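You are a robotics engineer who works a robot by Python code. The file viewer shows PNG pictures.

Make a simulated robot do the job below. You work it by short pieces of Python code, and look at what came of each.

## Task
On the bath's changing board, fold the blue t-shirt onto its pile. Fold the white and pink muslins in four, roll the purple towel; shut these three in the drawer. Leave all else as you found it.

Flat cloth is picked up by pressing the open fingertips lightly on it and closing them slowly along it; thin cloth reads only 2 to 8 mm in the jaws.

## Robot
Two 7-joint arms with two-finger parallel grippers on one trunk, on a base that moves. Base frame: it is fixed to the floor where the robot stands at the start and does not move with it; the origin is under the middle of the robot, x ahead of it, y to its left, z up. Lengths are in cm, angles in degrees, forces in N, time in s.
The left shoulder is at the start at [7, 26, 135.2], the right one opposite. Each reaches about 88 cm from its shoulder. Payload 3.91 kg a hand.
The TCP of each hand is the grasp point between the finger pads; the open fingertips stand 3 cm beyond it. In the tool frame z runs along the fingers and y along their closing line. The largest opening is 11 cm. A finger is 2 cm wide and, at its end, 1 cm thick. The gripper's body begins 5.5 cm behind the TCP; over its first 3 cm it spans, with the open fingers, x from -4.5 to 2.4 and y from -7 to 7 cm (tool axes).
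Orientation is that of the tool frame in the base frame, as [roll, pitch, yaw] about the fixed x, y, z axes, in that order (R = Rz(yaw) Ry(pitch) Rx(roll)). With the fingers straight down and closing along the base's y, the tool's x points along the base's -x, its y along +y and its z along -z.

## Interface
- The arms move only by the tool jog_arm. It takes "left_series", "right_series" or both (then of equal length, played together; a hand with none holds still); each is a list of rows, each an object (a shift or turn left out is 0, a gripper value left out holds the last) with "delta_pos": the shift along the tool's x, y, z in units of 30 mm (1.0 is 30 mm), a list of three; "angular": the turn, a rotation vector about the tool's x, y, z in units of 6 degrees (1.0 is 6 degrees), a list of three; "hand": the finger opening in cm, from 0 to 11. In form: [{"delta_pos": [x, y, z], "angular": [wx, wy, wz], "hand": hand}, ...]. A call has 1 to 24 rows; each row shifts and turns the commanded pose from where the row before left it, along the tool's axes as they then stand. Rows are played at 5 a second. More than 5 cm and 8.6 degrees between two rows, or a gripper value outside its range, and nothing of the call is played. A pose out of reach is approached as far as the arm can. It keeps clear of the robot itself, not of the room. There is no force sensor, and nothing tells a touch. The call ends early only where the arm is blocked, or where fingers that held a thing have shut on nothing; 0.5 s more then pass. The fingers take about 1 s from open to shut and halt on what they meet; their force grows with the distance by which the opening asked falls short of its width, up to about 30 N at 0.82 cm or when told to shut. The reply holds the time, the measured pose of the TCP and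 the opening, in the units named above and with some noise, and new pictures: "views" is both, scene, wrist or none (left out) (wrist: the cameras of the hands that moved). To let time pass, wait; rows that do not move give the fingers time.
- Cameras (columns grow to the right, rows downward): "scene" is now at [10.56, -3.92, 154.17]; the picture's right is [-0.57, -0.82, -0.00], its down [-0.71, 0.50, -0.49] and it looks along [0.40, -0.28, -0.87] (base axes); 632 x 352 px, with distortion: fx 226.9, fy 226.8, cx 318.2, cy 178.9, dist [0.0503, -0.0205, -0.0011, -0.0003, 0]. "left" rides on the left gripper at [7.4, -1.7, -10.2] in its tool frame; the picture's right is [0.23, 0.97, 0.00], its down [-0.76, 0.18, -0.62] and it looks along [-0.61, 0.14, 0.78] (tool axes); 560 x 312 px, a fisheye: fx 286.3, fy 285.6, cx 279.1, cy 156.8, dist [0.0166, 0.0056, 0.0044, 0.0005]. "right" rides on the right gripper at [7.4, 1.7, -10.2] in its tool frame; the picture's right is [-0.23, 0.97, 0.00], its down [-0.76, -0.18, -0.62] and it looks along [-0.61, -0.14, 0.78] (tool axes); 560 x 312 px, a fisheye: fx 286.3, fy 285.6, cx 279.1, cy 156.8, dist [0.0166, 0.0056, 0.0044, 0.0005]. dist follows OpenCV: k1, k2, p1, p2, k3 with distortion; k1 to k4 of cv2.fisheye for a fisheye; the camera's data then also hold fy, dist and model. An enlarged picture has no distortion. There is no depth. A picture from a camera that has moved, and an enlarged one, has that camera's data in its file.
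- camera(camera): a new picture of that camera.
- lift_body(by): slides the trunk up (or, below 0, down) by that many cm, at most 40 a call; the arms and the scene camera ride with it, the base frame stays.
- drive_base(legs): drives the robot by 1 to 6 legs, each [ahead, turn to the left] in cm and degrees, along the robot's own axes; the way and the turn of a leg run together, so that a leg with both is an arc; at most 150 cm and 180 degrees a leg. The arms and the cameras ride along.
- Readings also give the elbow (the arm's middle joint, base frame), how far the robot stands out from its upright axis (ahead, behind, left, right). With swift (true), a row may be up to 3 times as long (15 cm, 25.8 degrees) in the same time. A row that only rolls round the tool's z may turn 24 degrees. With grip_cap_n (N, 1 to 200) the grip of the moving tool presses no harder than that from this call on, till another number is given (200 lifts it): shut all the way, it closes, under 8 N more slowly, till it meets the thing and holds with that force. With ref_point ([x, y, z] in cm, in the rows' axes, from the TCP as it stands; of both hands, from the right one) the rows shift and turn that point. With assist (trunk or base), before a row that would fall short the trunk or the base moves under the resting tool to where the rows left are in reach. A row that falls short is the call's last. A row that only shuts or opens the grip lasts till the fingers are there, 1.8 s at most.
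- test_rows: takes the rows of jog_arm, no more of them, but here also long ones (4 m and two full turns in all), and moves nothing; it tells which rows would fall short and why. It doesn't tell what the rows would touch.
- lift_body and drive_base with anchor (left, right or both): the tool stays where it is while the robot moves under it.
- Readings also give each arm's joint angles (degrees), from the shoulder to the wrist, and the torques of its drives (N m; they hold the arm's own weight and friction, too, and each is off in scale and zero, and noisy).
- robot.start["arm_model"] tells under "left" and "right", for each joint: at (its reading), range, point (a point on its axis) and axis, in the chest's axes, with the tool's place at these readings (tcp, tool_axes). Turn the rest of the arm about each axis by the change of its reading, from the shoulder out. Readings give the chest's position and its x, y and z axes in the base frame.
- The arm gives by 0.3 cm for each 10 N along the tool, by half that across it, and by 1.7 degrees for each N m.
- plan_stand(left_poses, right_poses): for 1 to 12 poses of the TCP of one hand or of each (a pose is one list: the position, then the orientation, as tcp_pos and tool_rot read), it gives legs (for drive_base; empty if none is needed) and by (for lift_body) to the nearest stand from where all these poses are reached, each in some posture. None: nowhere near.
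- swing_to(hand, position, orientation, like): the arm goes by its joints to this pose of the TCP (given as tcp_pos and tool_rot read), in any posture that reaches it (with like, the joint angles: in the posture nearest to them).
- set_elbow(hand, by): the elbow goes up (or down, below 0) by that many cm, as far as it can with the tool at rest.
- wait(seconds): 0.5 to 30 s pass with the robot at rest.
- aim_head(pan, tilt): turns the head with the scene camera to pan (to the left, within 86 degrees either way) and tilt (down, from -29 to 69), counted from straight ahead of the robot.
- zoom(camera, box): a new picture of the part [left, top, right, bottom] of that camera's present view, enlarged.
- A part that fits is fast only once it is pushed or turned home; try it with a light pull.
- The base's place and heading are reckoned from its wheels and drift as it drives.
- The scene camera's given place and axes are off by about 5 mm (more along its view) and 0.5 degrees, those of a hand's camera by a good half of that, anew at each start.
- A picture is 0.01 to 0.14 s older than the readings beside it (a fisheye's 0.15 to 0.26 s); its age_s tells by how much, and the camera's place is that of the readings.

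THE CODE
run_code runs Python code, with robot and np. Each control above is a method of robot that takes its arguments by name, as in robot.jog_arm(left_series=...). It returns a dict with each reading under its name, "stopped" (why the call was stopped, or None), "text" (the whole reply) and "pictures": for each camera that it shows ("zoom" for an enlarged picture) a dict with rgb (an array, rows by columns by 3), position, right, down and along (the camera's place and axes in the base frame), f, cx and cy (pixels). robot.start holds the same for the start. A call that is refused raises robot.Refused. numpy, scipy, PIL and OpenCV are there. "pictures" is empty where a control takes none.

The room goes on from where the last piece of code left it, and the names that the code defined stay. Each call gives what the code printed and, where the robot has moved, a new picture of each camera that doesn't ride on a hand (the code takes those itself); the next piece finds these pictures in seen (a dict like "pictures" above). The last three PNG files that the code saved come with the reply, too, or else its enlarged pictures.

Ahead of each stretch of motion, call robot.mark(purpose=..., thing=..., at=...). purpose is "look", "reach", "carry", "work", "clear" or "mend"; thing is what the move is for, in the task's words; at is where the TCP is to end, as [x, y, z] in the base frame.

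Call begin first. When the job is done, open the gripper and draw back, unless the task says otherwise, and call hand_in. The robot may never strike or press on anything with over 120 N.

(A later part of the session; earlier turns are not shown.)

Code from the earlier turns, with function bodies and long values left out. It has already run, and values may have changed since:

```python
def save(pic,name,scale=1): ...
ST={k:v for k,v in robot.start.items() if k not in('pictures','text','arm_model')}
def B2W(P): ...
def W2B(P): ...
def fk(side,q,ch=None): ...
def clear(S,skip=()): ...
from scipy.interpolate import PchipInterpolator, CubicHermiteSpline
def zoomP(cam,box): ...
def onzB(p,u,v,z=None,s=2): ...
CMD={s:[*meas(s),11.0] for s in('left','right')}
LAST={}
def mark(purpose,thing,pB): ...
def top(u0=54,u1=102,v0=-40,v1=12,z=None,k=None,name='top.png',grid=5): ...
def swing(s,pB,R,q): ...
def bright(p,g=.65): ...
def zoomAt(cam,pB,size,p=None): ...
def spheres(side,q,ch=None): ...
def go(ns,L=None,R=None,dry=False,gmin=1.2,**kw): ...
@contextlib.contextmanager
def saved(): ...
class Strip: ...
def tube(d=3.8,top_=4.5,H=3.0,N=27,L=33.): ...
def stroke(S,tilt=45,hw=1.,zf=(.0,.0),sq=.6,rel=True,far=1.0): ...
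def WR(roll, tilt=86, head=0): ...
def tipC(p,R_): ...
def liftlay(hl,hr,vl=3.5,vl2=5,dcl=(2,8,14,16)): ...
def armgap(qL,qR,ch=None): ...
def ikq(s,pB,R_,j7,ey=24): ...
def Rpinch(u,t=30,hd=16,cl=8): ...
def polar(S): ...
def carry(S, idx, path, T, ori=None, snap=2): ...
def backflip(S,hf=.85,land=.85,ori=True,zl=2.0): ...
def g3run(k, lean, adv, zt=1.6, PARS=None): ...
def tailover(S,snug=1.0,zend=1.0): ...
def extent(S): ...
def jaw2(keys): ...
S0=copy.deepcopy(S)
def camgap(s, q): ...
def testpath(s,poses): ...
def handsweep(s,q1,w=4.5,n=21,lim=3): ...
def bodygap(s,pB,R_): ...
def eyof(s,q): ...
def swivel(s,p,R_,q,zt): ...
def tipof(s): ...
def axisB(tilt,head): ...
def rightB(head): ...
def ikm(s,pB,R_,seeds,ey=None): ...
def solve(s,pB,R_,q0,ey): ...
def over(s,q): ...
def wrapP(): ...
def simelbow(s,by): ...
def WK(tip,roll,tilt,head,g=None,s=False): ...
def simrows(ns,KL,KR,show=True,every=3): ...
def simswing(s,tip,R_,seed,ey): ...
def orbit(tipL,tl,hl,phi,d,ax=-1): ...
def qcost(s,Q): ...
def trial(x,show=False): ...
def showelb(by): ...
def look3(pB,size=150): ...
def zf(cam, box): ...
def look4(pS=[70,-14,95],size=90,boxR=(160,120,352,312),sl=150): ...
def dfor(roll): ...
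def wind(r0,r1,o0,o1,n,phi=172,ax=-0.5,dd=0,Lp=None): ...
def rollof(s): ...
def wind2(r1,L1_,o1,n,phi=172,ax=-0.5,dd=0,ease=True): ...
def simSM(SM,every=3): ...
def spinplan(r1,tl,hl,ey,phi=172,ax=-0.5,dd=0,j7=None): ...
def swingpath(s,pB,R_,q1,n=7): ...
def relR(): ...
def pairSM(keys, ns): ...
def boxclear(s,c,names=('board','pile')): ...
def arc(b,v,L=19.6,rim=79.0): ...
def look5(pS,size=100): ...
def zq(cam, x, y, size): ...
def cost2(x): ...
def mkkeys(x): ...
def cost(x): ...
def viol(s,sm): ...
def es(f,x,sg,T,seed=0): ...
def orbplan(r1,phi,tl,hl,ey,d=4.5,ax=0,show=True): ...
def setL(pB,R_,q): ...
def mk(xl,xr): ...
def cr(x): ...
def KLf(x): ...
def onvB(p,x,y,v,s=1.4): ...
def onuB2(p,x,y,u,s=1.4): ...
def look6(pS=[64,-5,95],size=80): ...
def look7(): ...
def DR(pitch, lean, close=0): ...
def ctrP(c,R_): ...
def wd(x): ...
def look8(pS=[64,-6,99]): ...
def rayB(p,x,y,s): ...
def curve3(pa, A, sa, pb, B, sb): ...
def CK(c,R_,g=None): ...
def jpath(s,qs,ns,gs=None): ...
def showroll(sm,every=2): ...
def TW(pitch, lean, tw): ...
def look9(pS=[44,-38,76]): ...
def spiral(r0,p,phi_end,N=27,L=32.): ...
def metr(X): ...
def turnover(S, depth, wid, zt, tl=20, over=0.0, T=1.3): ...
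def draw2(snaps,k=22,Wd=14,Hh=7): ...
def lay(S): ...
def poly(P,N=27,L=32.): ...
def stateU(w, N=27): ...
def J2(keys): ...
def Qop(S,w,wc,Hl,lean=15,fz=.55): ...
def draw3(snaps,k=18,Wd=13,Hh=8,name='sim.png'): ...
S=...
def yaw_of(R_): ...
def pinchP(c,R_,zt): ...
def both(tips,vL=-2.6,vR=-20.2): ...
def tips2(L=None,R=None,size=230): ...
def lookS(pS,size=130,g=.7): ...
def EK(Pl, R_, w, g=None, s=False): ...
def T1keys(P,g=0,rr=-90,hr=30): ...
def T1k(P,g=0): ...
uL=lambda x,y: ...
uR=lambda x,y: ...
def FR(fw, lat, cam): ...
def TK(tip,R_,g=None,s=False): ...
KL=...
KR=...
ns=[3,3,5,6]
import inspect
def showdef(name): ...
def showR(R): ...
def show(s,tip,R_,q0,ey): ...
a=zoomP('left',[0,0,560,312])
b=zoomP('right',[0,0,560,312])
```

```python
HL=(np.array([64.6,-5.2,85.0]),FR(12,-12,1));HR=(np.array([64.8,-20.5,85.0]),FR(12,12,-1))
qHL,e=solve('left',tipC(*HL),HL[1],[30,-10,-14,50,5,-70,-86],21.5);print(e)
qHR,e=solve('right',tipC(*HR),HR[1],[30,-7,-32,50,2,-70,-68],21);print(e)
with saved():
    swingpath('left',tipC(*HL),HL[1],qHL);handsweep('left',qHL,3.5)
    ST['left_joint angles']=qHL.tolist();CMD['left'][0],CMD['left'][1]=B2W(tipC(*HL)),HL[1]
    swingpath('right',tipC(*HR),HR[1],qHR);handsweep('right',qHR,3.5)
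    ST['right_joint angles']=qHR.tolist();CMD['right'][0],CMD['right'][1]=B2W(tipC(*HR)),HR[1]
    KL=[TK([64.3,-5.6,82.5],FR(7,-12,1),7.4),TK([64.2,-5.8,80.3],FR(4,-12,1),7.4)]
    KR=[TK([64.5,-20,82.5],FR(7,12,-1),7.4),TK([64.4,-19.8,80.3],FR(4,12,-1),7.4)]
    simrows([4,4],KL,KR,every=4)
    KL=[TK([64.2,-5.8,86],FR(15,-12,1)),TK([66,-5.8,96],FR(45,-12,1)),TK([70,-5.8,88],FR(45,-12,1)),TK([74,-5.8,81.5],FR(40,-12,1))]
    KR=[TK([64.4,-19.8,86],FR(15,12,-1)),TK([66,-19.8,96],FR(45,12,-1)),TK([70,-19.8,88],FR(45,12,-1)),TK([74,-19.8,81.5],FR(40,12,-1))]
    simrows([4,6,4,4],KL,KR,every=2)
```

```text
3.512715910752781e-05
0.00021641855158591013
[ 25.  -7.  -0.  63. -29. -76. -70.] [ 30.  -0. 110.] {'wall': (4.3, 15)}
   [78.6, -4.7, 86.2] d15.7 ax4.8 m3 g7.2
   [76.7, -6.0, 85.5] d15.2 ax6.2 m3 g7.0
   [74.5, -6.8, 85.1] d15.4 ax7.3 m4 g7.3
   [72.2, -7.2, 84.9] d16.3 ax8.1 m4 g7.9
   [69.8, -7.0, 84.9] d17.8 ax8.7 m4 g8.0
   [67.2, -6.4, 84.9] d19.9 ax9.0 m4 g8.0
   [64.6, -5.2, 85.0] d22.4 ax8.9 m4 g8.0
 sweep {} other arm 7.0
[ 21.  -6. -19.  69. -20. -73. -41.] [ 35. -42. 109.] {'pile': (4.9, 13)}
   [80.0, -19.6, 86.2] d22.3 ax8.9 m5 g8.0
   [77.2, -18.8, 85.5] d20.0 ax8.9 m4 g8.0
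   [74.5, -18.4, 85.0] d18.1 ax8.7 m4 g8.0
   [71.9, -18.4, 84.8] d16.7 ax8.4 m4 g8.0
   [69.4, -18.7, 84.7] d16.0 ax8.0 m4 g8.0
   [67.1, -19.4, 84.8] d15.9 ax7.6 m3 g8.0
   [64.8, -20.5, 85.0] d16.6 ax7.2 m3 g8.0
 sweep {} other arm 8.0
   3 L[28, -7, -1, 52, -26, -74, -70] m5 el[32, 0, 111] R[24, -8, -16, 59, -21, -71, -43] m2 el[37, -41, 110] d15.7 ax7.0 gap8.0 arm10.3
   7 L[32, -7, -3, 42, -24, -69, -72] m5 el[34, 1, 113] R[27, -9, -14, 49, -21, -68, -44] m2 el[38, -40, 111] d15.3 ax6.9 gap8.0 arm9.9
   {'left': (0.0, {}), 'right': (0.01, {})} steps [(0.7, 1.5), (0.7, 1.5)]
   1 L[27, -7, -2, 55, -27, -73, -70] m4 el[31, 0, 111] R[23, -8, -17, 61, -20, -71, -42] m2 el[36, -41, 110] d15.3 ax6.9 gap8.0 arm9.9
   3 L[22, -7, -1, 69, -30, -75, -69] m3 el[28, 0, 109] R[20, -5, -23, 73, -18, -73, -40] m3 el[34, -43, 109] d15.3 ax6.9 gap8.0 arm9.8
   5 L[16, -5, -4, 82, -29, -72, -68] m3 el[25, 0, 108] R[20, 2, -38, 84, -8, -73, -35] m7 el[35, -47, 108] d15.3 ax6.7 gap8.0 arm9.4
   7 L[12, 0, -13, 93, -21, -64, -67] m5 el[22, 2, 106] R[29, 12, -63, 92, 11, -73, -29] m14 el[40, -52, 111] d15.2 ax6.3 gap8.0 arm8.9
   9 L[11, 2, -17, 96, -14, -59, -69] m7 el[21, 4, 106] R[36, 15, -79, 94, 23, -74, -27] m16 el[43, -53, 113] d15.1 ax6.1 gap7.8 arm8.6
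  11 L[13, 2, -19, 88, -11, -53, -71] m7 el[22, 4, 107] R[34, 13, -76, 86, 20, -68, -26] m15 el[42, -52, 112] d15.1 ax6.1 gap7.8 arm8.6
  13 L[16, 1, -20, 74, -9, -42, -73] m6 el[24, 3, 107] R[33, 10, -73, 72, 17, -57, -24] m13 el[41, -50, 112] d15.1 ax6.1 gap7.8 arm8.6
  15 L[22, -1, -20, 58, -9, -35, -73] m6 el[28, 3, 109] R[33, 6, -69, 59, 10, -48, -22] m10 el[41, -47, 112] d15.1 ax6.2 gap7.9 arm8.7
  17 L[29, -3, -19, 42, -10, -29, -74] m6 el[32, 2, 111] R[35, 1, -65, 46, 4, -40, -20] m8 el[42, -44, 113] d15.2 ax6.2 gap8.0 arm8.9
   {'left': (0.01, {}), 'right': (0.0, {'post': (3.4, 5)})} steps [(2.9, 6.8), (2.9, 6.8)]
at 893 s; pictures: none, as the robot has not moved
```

```python
mark('reach','purple towel',tipC(*HL))
swing('left',tipC(*HL),HL[1],qHL)
mark('reach','purple towel',tipC(*HR))
swing('right',tipC(*HR),HR[1],qHR)
def lookE(pL=[64,-1,80.5],pR=[64.5,-25,80.5],size=200,k=1.4,g=.7):
    a=zoomAt('left',pL,size);b=zoomAt('right',pR,size);LAST['el']=a;LAST['er']=b
    save(np.hstack([bright(a,g),bright(b,g)]),'r.png',k)
lookE()
```

```text
L [64.04 -4.63 87.91] err [ 0.05 -0.04  0.04] 0.3 w 3.54 q [25, -7, 0, 63, -30, -76, -69] elb [ 30.  -0. 110.] {}
R [ 78.37 -20.21  88.61] err [ 0.03 -0.   -0.02] 0.2 w 3.52 q [38, -6, -31, 39, -1, -41, -67] elb [ 43. -40. 115.] {}
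  t 895.6 chest [  8.57 -25.51 142.8 ]
L [63.96 -4.6  87.89] err [-0.03 -0.01  0.02] 0.3 w 3.54 q [25, -7, 0, 63, -30, -76, -69] elb [ 30.  -0. 110.] {}
R [ 64.22 -21.13  87.89] err [ 0.03 -0.02  0.02] 0.1 w 3.52 q [21, -6, -19, 68, -21, -73, -40] elb [ 35. -42. 109.] {}
  t 897.0 chest [  8.55 -25.51 142.87]
at 897 s; pictures: scene, r.png
```

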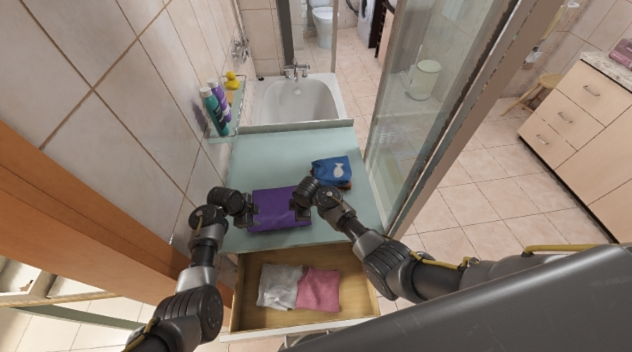

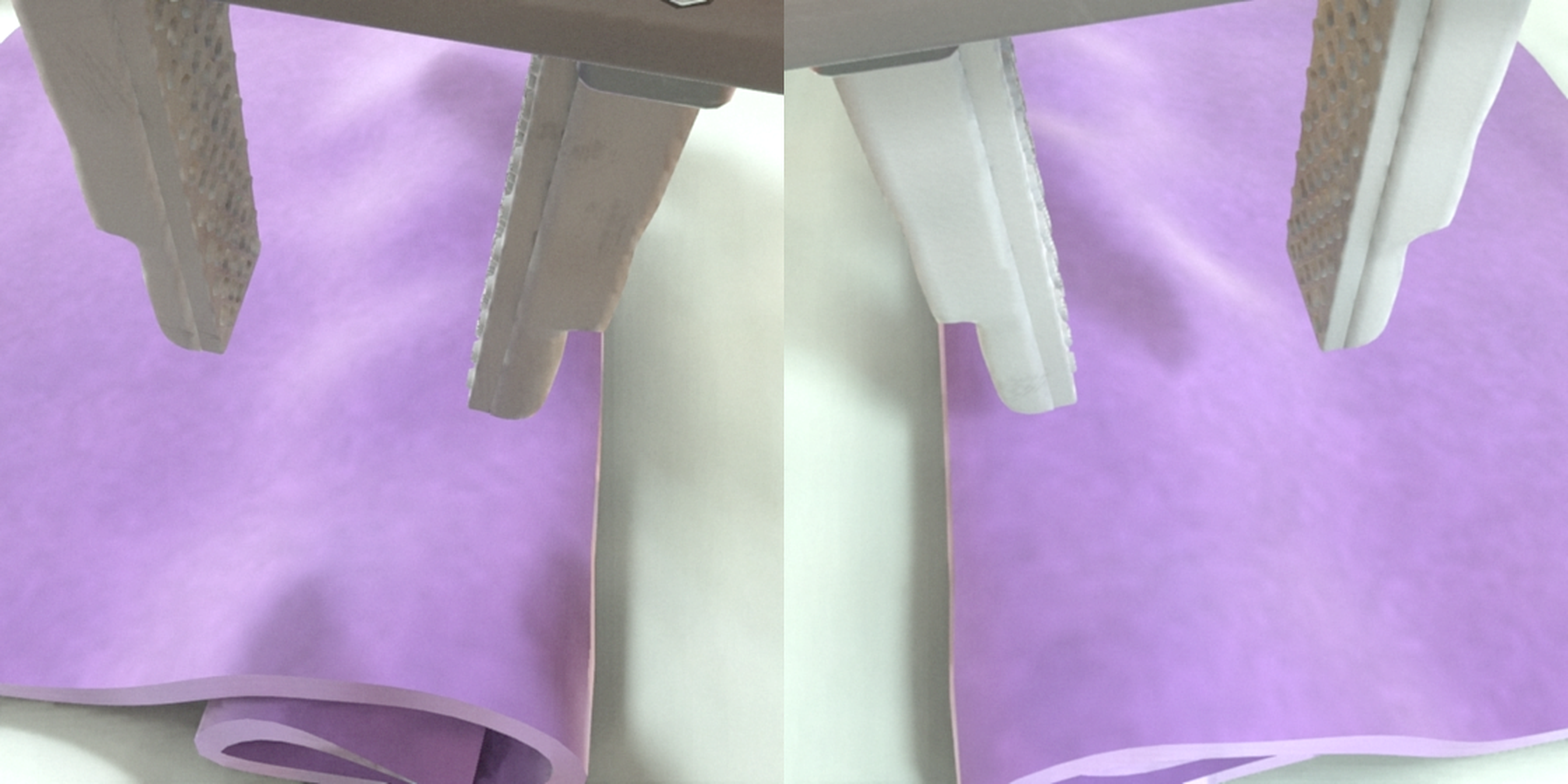

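```python
lookE([64.5,0,80.5],[65,-25.5,80.5],200,1.4,.85)
a,b=LAST['el'],LAST['er']
print(a['position'],W2B(a['position']),W2B(b['position']))
```

```text
[ 59.56 -12.67  95.92] [60.73  4.45 95.92] [ 61.   -30.22  95.95]
at 897 s; pictures: r.png
```

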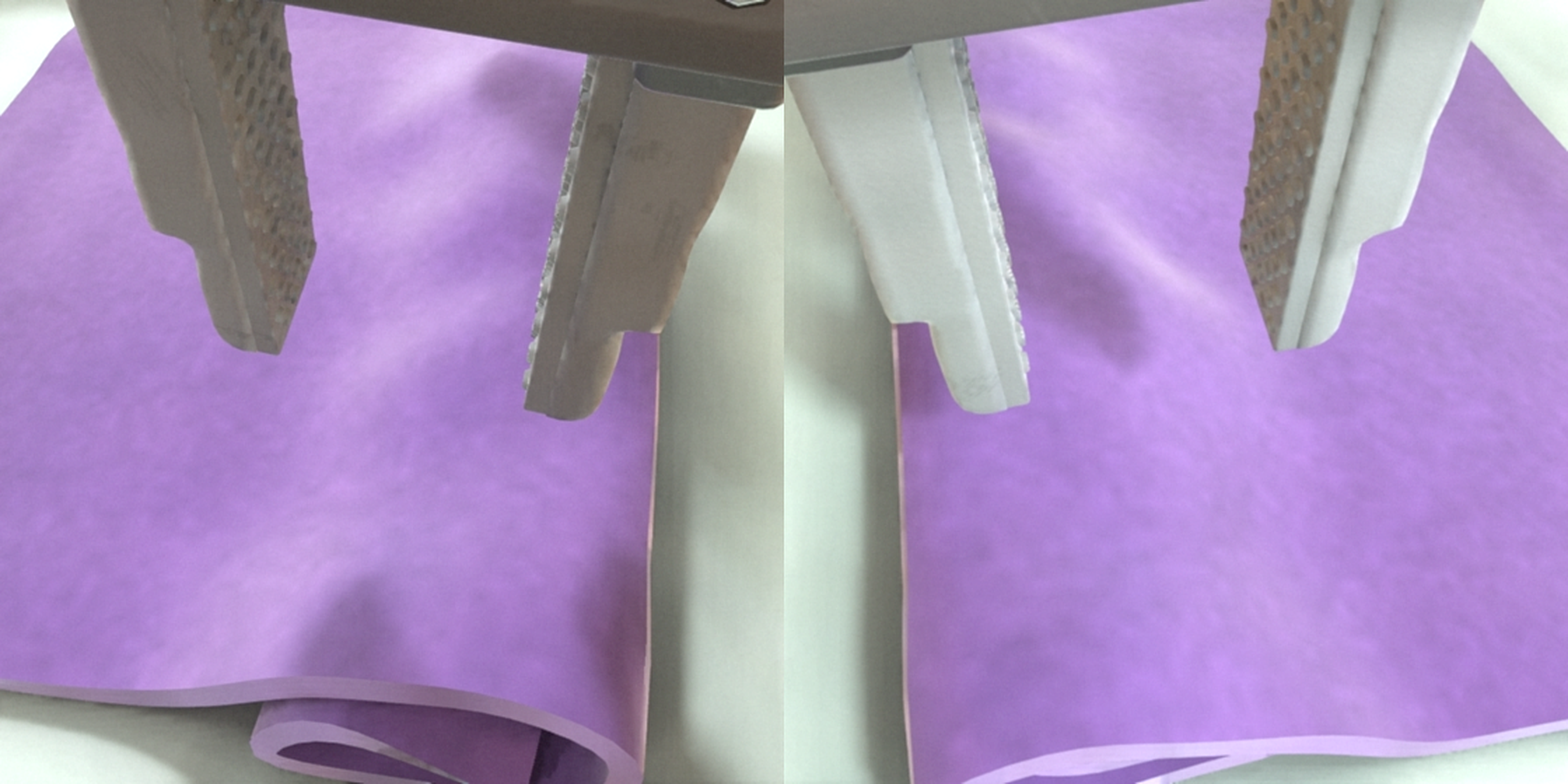

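```python
a,b=LAST['el'],LAST['er']
print('L fold1',onzB(a,250,745,80.4,1.4).round(2),'hem end',onzB(a,535,760,80.4,1.4).round(2),'fold2',[onzB(a,x,y,80.6,1.4).round(2).tolist() for x,y in[(645,760),(652,550),(660,340)]])
print('L tail top',[onvB(a,x,y,-0.9,1.4).round(2).tolist() for x,y in[(0,682),(150,690),(330,678),(500,698),(600,735)]])
print('R fold2',[onzB(b,x-784,y,80.6,1.4).round(2).tolist() for x,y in[(910,770),(900,500),(893,330)]],'hem',onzB(b,1165-784,775,80.5,1.4).round(2))
print('R tail top',[onvB(b,x-784,y,-25.2,1.4).round(2).tolist() for x,y in[(980,775),(1100,745),(1270,738),(1400,742),(1560,722)]])
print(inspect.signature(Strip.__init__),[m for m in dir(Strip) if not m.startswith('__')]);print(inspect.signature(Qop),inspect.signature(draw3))
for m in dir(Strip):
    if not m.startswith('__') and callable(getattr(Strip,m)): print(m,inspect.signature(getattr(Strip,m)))
import dis
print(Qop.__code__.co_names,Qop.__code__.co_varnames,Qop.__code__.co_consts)
```

```text
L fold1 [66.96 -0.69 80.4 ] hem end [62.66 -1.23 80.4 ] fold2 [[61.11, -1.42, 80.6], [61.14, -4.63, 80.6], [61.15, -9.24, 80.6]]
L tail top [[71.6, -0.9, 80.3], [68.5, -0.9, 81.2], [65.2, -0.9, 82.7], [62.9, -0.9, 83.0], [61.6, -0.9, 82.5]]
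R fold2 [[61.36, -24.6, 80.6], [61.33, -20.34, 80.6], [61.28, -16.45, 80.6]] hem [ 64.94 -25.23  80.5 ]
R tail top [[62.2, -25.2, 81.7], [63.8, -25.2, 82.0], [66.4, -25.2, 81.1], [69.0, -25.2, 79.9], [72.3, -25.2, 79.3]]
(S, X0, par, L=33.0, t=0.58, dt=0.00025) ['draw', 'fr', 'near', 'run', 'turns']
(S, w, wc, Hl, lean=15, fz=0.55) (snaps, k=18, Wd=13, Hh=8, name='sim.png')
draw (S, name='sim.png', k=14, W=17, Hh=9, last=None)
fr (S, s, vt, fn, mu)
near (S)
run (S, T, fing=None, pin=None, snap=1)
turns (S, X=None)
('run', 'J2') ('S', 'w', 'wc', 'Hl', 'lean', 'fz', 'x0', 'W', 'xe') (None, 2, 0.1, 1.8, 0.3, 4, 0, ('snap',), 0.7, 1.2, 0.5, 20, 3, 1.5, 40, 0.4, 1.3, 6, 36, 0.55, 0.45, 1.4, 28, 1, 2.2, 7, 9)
at 897 s; pictures: none, as the robot has not moved
```

```python
KL=[TK([64.4,-5.6,83.0],FR(7,-12,1),7.2),TK([64.15,-5.9,80.35],FR(4,-12,1),7.2)]
KR=[TK([64.7,-20,83.0],FR(7,12,-1),7.4),TK([64.45,-19.7,80.35],FR(4,12,-1),7.4)]
mark('reach','purple towel',KL[-1][0])
go([5,5],L=KL,R=KR,quiet=True)
lookE([64.5,-3,80.5],[65,-22.5,80.5],220,1.4,.85)
z=zoomAt('scene',[66,-13,80.5],80);LAST['s']=z;save(bright(z,.7),'tw.png',1.6)
```

```text
L [63.95 -5.23 83.44] err [0.   0.05 0.16] 0.3 w 7.15 q [32, -6, -3, 42, -25, -70, -71] elb [ 34.   1. 113.] {}
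R [ 64.3  -20.34  83.47] err [ 0.05 -0.02  0.19] 0.4 w 7.38 q [28, -9, -15, 49, -22, -67, -43] elb [ 38. -40. 111.] {}
  t 899.4 chest [  8.48 -25.54 142.88]
at 899 s; pictures: scene, r.png, tw.png
```

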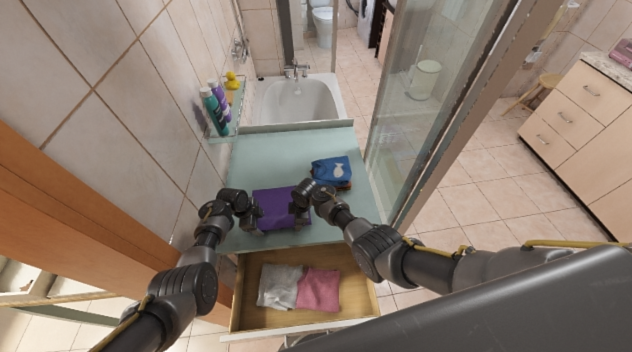

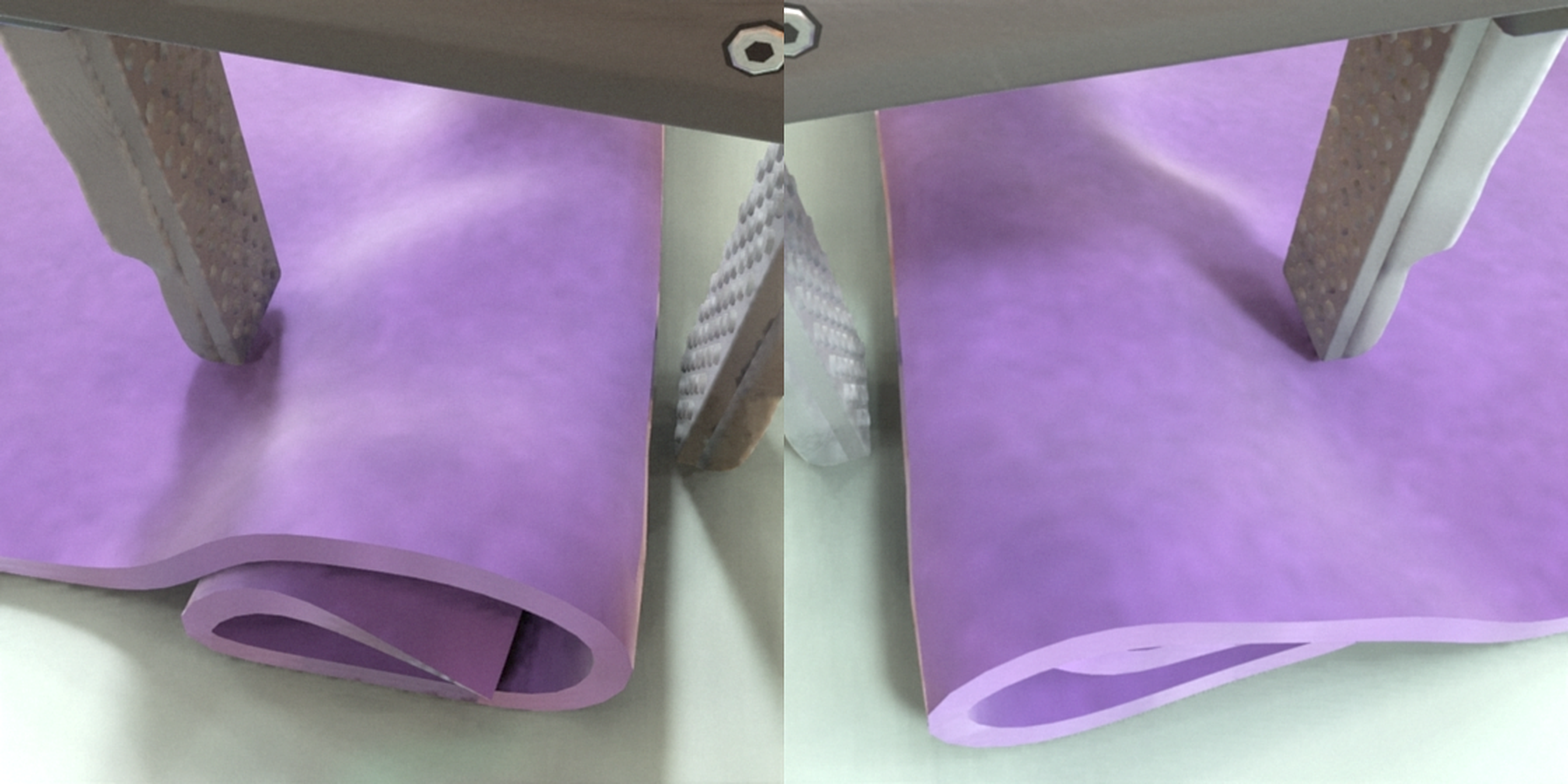

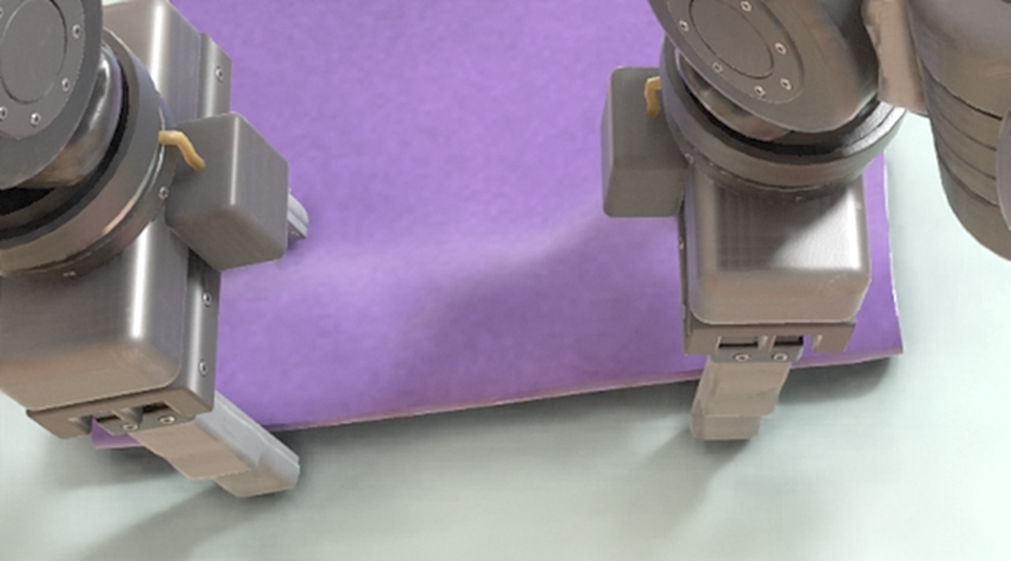

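```python
KL=[TK([64.2,-5.9,80.33],FR(4,-12,1),3.8)]
KR=[TK([64.3,-19.7,80.33],FR(4,12,-1),3.8)]
mark('work','purple towel',KL[-1][0])
go([6],L=KL,R=KR,quiet=True)
lookE([64.5,-3,80.5],[65,-22.5,80.5],220,1.4,.85)
z=zoomAt('scene',[66,-13,80.5],80);LAST['s']=z;save(bright(z,.7),'tw.png',1.6)
```

```text
L [64.04 -5.25 83.35] err [0.04 0.03 0.09] 0.2 w 3.73 q [33, -6, -3, 41, -25, -69, -71] elb [ 34.   1. 113.] {}
R [ 64.1  -20.28  83.33] err [0.01 0.04 0.07] 0.1 w 3.75 q [27, -9, -15, 49, -22, -68, -43] elb [ 38. -40. 111.] {}
  t 902.5 chest [  8.49 -25.53 142.87]
at 903 s; pictures: scene, r.png, tw.png
```

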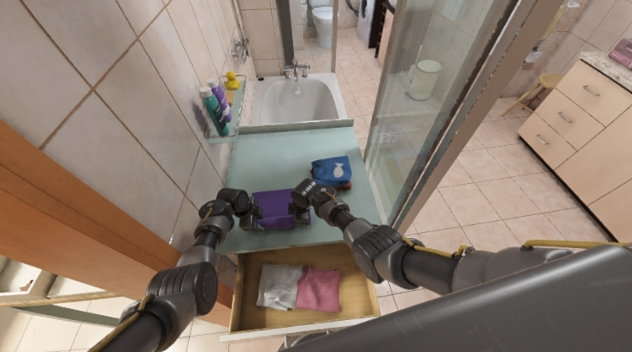

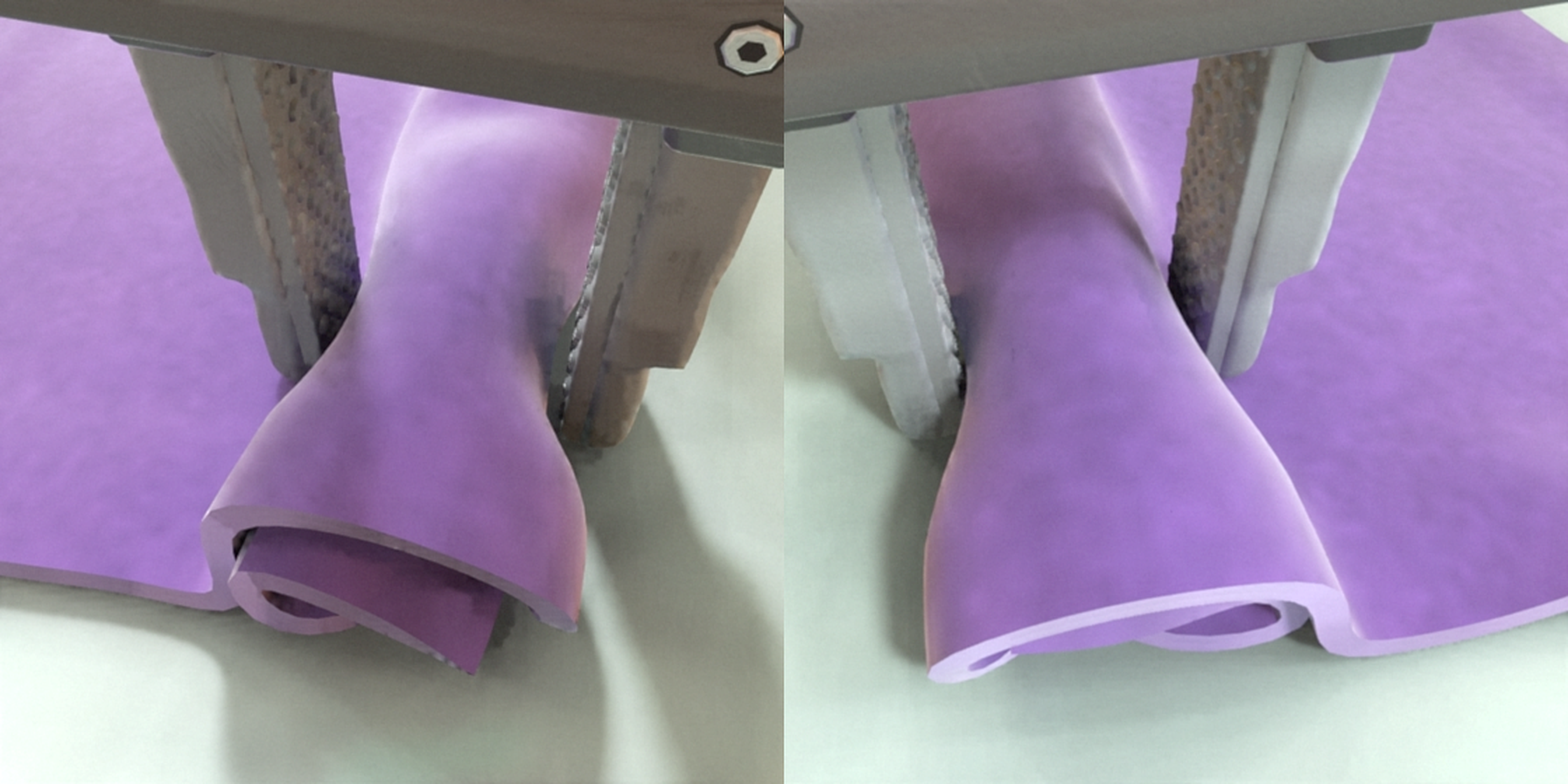

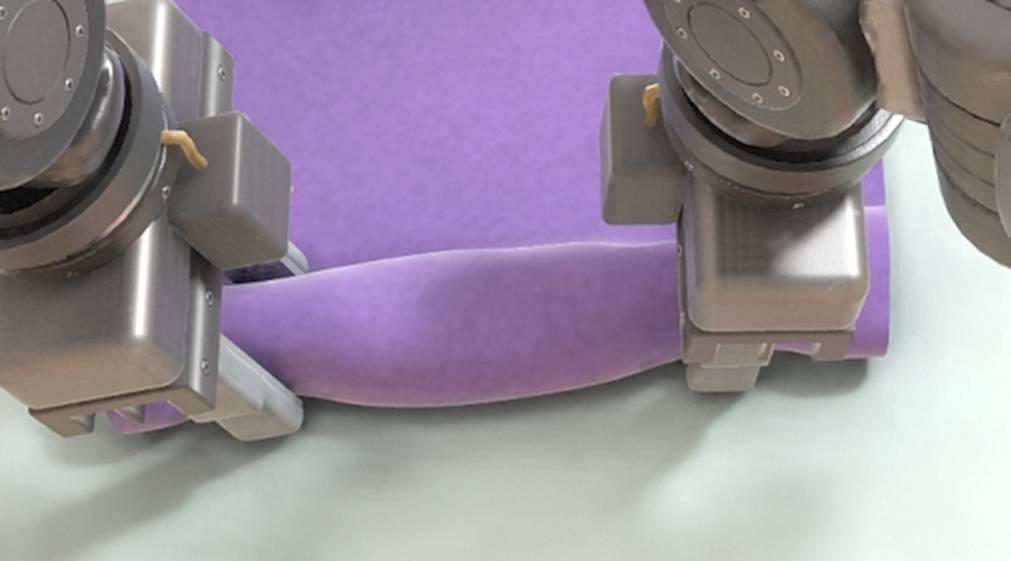

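```python
KL=[TK([64.2,-5.9,80.38],FR(4,-12,1),2.0)]
KR=[TK([64.3,-19.7,80.38],FR(4,12,-1),2.0)]
go([4],L=KL,R=KR,quiet=True)
lookE([64.5,-3,80.5],[65,-22.5,80.5],220,1.4,.85)
z=zoomAt('scene',[66,-13,80.5],80);LAST['s']=z;save(bright(z,.7),'tw.png',1.6)
```

```text
STOPPED: stopped in row 4 (left hand): the held thing left the tool; the commanded pose is now the measured one []
L [63.97 -5.28 83.4 ] err [0. 0. 0.] 0.0 w 2.07 q [32, -6, -3, 42, -25, -70, -71] elb [ 34.   1. 113.] {}
R [ 64.11 -20.23  83.5 ] err [0. 0. 0.] 0.0 w 2.05 q [27, -9, -15, 50, -22, -68, -42] elb [ 38. -40. 111.] {}
  t 905.5 chest [  8.53 -25.51 142.86]
Traceback (most recent call last):
  File "code575", line 3, in <module>
    go([4],L=KL,R=KR,quiet=True)
    ~~^^^^^^^^^^^^^^^^^^^^^^^^^^
  File "code185", line 8, in go
    return _go(ns,L=L,R=R,dry=dry,**kw)
  File "code17", line 75, in go
    return play(SM,dry,**kw)
  File "code28", line 39, in play
    resync(*SM);status();raise RuntimeError('stopped')
                         ^^^^^^^^^^^^^^^^^^^^^^^^^^^^^
RuntimeError: stopped
at 905 s; pictures: scene
```

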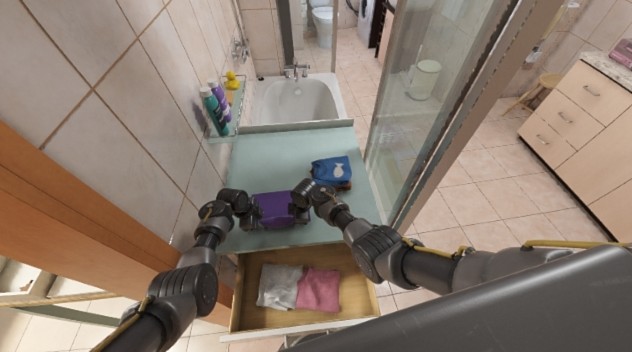

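```python
lookE([64.5,-3,80.5],[65,-22.5,80.5],220,1.4,.85)
z=zoomAt('scene',[66,-13,80.5],80);LAST['s']=z;save(bright(z,.7),'tw.png',1.6)
print(CMD['left'][2],CMD['right'][2])
```

```text
2.07 2.05
at 905 s; pictures: r.png, tw.png
```

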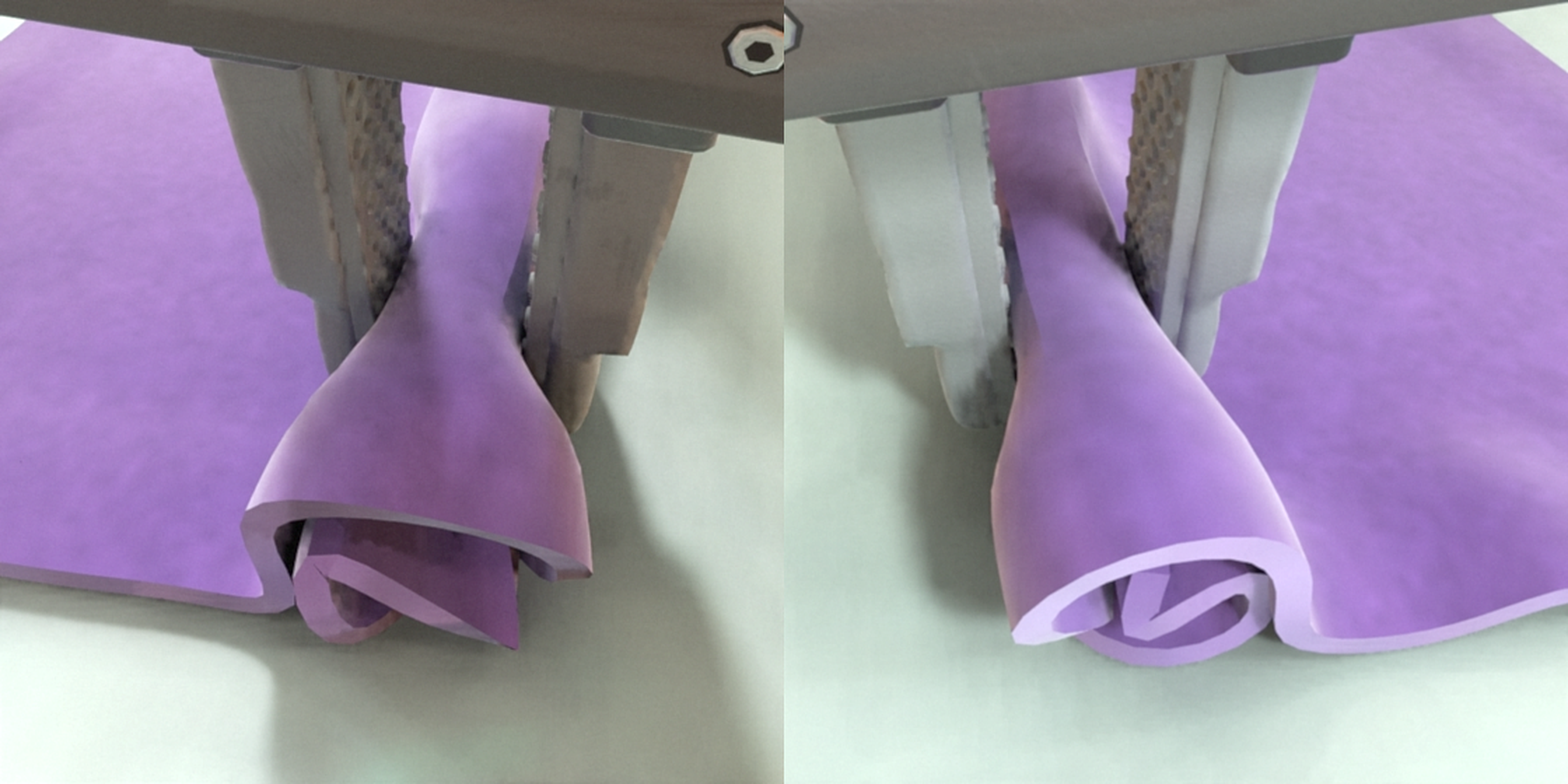

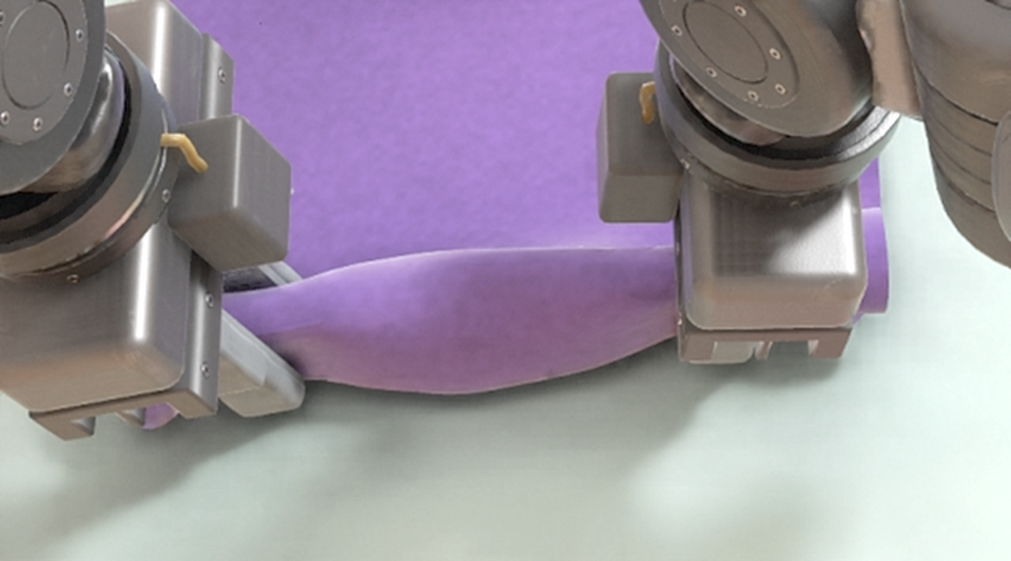

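```python
import time
import io,contextlib
def brief(f):
    o=[]
    for i in dis.get_instructions(f):
        if i.opname.startswith(('LOAD_CONST','LOAD_SMALL','LOAD_FAST','LOAD_DEREF','LOAD_GLOBAL','LOAD_ATTR')): o.append(str(i.argval) if not hasattr(i.argval,'co_name') else '<code>')
        elif i.opname.startswith('STORE'): o.append('=>'+str(i.argval)+';')
        elif i.opname=='BINARY_OP': o.append(i.argrepr)
        elif i.opname.startswith('CALL'): o.append('()')
        elif i.opname.startswith('BUILD_'): o.append('B%s%d'%(i.opname[6],i.arg))
        elif i.opname=='UNARY_NEGATIVE': o.append('neg')
    print(f.__name__,' '.join(o))
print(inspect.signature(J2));brief(J2);brief(Qop);brief(Strip.__init__);brief(Strip.run)
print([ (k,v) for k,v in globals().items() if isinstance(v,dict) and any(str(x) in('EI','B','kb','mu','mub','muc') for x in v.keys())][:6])
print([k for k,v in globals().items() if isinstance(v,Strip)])
```

```text
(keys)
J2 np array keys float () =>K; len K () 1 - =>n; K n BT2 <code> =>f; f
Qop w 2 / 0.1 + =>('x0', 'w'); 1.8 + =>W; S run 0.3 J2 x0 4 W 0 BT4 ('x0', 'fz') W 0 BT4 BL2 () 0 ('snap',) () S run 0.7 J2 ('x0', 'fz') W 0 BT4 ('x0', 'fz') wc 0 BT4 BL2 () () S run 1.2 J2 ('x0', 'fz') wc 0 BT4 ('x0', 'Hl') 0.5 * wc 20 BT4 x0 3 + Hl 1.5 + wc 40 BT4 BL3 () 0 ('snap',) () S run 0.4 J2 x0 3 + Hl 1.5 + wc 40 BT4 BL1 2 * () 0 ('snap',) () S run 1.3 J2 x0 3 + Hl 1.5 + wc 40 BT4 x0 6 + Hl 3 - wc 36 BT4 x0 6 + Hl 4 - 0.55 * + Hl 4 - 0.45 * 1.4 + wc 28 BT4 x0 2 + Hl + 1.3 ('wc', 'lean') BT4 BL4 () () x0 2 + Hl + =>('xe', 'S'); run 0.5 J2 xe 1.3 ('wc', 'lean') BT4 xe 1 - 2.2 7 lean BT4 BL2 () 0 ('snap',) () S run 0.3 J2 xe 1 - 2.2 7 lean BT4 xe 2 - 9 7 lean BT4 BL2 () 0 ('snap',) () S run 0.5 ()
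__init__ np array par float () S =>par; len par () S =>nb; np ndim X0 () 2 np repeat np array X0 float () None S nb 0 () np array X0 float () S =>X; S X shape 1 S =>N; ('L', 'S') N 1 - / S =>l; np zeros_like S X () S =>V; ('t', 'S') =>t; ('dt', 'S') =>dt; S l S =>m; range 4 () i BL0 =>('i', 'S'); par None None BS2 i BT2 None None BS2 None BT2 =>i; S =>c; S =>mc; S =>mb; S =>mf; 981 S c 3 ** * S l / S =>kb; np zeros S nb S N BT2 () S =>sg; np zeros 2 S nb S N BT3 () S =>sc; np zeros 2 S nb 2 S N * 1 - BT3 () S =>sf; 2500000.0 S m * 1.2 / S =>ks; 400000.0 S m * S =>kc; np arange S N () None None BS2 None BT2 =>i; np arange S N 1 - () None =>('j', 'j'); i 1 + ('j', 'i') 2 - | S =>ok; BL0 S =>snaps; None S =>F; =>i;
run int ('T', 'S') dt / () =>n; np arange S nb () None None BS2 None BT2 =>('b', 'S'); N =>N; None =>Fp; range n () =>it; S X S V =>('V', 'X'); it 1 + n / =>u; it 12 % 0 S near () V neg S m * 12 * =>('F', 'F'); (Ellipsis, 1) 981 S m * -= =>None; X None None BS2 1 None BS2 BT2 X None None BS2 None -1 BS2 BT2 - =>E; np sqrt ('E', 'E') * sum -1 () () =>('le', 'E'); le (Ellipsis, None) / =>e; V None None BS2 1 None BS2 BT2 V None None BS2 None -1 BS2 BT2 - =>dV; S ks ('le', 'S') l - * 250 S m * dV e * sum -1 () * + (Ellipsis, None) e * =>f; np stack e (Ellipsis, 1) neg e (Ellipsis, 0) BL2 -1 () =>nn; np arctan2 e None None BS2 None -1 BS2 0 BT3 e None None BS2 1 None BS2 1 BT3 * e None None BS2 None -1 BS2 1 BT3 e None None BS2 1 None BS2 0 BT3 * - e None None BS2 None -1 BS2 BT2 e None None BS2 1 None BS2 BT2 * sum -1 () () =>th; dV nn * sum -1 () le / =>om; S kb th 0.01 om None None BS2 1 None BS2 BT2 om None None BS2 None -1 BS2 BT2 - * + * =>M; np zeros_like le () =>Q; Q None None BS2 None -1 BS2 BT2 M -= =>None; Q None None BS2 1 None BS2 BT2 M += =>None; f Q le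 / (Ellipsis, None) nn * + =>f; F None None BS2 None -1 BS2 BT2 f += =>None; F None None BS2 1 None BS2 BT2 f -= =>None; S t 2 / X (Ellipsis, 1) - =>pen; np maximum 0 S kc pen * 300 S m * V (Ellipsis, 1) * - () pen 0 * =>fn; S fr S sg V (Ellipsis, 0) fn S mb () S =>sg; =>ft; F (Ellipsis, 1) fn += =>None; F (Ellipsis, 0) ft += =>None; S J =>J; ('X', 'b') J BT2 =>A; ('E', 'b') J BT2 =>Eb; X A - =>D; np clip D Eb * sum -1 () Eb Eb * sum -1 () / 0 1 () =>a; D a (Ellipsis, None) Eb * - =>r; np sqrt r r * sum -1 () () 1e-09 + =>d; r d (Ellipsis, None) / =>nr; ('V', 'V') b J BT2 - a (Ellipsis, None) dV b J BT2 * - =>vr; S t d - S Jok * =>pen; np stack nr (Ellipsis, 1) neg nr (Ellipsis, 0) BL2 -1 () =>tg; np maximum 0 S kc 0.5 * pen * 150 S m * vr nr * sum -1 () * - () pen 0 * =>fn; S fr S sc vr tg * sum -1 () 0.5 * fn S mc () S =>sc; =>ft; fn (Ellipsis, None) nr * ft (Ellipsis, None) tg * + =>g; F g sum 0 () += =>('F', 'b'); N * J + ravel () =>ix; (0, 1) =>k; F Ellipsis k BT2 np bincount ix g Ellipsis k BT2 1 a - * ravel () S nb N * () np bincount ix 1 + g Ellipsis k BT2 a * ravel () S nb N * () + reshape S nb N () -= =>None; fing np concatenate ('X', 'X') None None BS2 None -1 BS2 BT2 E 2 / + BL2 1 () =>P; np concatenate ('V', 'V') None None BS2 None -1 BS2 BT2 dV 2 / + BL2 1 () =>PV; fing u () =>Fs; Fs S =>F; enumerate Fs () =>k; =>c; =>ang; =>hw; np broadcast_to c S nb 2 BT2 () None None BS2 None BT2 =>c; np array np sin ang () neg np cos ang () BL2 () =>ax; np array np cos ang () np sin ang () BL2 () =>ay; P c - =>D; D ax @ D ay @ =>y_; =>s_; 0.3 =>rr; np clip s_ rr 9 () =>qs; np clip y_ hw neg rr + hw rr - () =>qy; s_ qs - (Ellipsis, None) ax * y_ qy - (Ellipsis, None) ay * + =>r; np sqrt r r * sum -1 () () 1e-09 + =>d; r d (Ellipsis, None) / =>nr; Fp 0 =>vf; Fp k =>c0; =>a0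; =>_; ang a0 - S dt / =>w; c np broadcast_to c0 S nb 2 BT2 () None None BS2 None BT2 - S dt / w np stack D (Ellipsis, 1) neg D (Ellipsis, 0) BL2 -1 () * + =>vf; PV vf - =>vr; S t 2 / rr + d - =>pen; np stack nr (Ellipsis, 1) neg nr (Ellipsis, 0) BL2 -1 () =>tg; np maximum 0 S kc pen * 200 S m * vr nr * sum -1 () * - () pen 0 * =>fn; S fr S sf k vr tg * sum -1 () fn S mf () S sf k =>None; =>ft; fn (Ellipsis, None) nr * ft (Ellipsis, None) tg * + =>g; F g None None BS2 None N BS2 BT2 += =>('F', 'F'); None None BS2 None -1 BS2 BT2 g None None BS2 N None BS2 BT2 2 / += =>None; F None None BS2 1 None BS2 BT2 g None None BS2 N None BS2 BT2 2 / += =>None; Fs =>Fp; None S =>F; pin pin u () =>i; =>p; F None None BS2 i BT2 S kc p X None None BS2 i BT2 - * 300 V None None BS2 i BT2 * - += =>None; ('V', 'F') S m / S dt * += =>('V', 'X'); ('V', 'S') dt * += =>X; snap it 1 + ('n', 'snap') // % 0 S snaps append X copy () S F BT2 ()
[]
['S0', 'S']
at 905 s; pictures: none, as the robot has not moved
```

```python
print(S.par,S.t,S.N,S.l,S0.par,S0.N)
print(S0.X[0][::4].round(1).tolist())
f=J2([(0,1,3,0),(2,1,3,40)]);print(f(0),f(1))
f=J2([(0,1,3,40),(0,1,3,40)]);print(f(0))
brief(draw3)
```

```text
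[[1.   0.5  0.5  1.2 ]
 [1.25 0.9  0.6  1.2 ]
 [1.4  0.5  0.5  1.2 ]] 0.46 27 1.2307692307692308 [[1.4  0.3  0.5  1.2 ]
 [1.4  0.8  0.5  1.2 ]
 [1.7  0.5  0.5  1.2 ]
 [1.95 0.3  0.5  1.2 ]
 [1.95 0.8  0.5  1.2 ]] 27
[[19.1, 0.8], [19.2, 1.4], [21.9, 0.3], [16.9, 0.3], [18.7, 2.1], [23.5, 1.4], [28.1, 0.3]]
[(array([-2.,  1.]), np.float64(0.0), 0.5), (array([2., 1.]), np.float64(0.0), 0.5)] [(array([ 0.47, -0.29]), np.float64(0.6981317007977318), 0.5), (array([3.53, 2.29]), np.float64(0.6981317007977318), 0.5)]
[(array([-1.53, -0.29]), np.float64(0.6981317007977318), 0.5), (array([1.53, 2.29]), np.float64(0.6981317007977318), 0.5)]
draw3 len snaps 0 0 () =>nb; np full ('nb', 'Hh') * k * len snaps () Wd * k * 3 BT3 255 np uint8 () =>im; enumerate snaps () =>j; =>('XX', '_'); enumerate XX () =>('b', 'X'); np full ('Hh', 'k') * ('Wd', 'k') * 3 BT3 255 np uint8 () =>('t', 'X'); None 9 BS2 0 BT2 mean () =>c; max 0 X None 9 BS2 1 BT2 mean () 4.5 - () =>z0; np c_ X None None BS2 0 BT2 c - Wd 2 / + k * ('Hh', 'k') * 4 - X None None BS2 1 BT2 z0 - k * - BT2 astype np int32 () =>P; cv2 polylines ('t', 'P') BL1 False (120, 50, 160) int 0.33 k * () () cv2 circle t tuple <code> P 0 () () 3 (255, 0, 0) -1 () 0 t -1 =>None; 0 t None None BS2 -1 BT2 =>None; ('t', 'im') ('b', 'Hh') * k * b 1 + Hh * k * BS2 ('j', 'Wd') * k * j 1 + Wd * k * BS2 BT2 =>None; save ('im', 'name') 1 ()
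at 905 s; pictures: none, as the robot has not moved
```

```python
import copy
def curve(P,N):
    P=np.array(P,float);t=np.r_[0,np.cumsum(np.linalg.norm(np.diff(P,axis=0),axis=1))];y=PchipInterpolator(t,P)(np.linspace(0,t[-1],600))
    s=np.r_[0,np.cumsum(np.linalg.norm(np.diff(y,axis=0),axis=1))];ss=np.linspace(0,s[-1],N);return np.c_[np.interp(ss,s,y[:,0]),np.interp(ss,s,y[:,1])],s[-1]
X0,Lc=curve([(2.6,.8),(4,1),(5.8,1.45),(6.75,.9),(5.9,.25),(4,.25),(2.2,.25),(1.35,1),(2.3,1.8),(4,1.9),(5.8,2.0),(7.5,1.5),(10,.3),(21.6,.25)],29);print(Lc)
par=[[1.0,.5,.5,1.2],[1.25,.9,.6,1.2],[1.4,.5,.5,1.2],[1.6,.7,.5,1.2]]
t0=time.time()
SA=Strip(X0,par,L=Lc,t=.46);SA.run(.3)
x0=4.2
SA.run(.3,J2([(x0,4,8.2,0),(x0,.55,8.2,0)]),snap=0);SA.run(.7,J2([(x0,.55,8.2,0),(x0,.55,3.7,0)]))
def Qt(S_,tl,wc=3.7,wo=5.0,up=2):
    S_=copy.deepcopy(S_);S_.snaps=[];r=np.radians(tl);zc=.5+(wc/2+.5)*np.sin(r)+.25
    S_.run(1.2,J2([(x0,.55,wc,0),(x0,8,wc,tl*.5),(x0+2,16,wc,tl)]),snap=0);S_.run(.4,J2([(x0+2,16,wc,tl)]*2),snap=0)
    xe=x0+12
    S_.run(1.3,J2([(x0+2,16,wc,tl),(x0+5,12,wc,tl),(x0+8,7,wc,tl),(xe,zc,wc,tl)]))
    z2=zc+(wo-wc)/2*np.sin(r);xo=xe+(wo-wc)/2*np.cos(r)
    S_.run(.3,J2([(xe,zc,wc,tl),(xo,z2,wo,tl)]),snap=0)
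    S_.run(.6,J2([(xo,z2,wo,tl),(xo-7*np.sin(r),z2+7*np.cos(r)*(tl<90)+.3,wo,tl)]),snap=0);S_.run(.6)
    return S_
res={tl:Qt(SA,tl) for tl in (45,70,95)}
draw3(SA.snaps+sum([res[t].snaps for t in res],[]),k=14,Wd=14,Hh=8);print(time.time()-t0)
```

```text
31.432850730773886
22.792479753494263
at 905 s; pictures: sim.png
```

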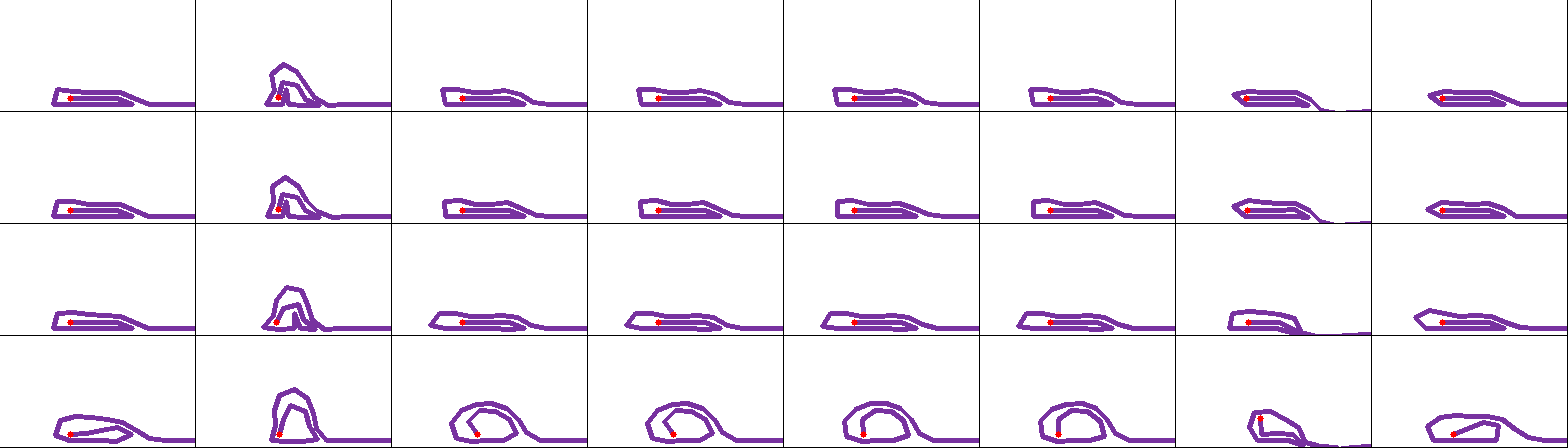

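```python
SB=copy.deepcopy(SA);SB.snaps=[];SB.run(.3,J2([(x0,.55,3.7,0),(x0,.55,2.6,0)]))
res={tl:Qt(SB,tl,2.6,4.4) for tl in (45,70,95)}
draw3(SB.snaps+sum([res[t].snaps for t in res],[]),k=15,Wd=14,Hh=8)
```

```text
at 905 s; pictures: sim.png
```

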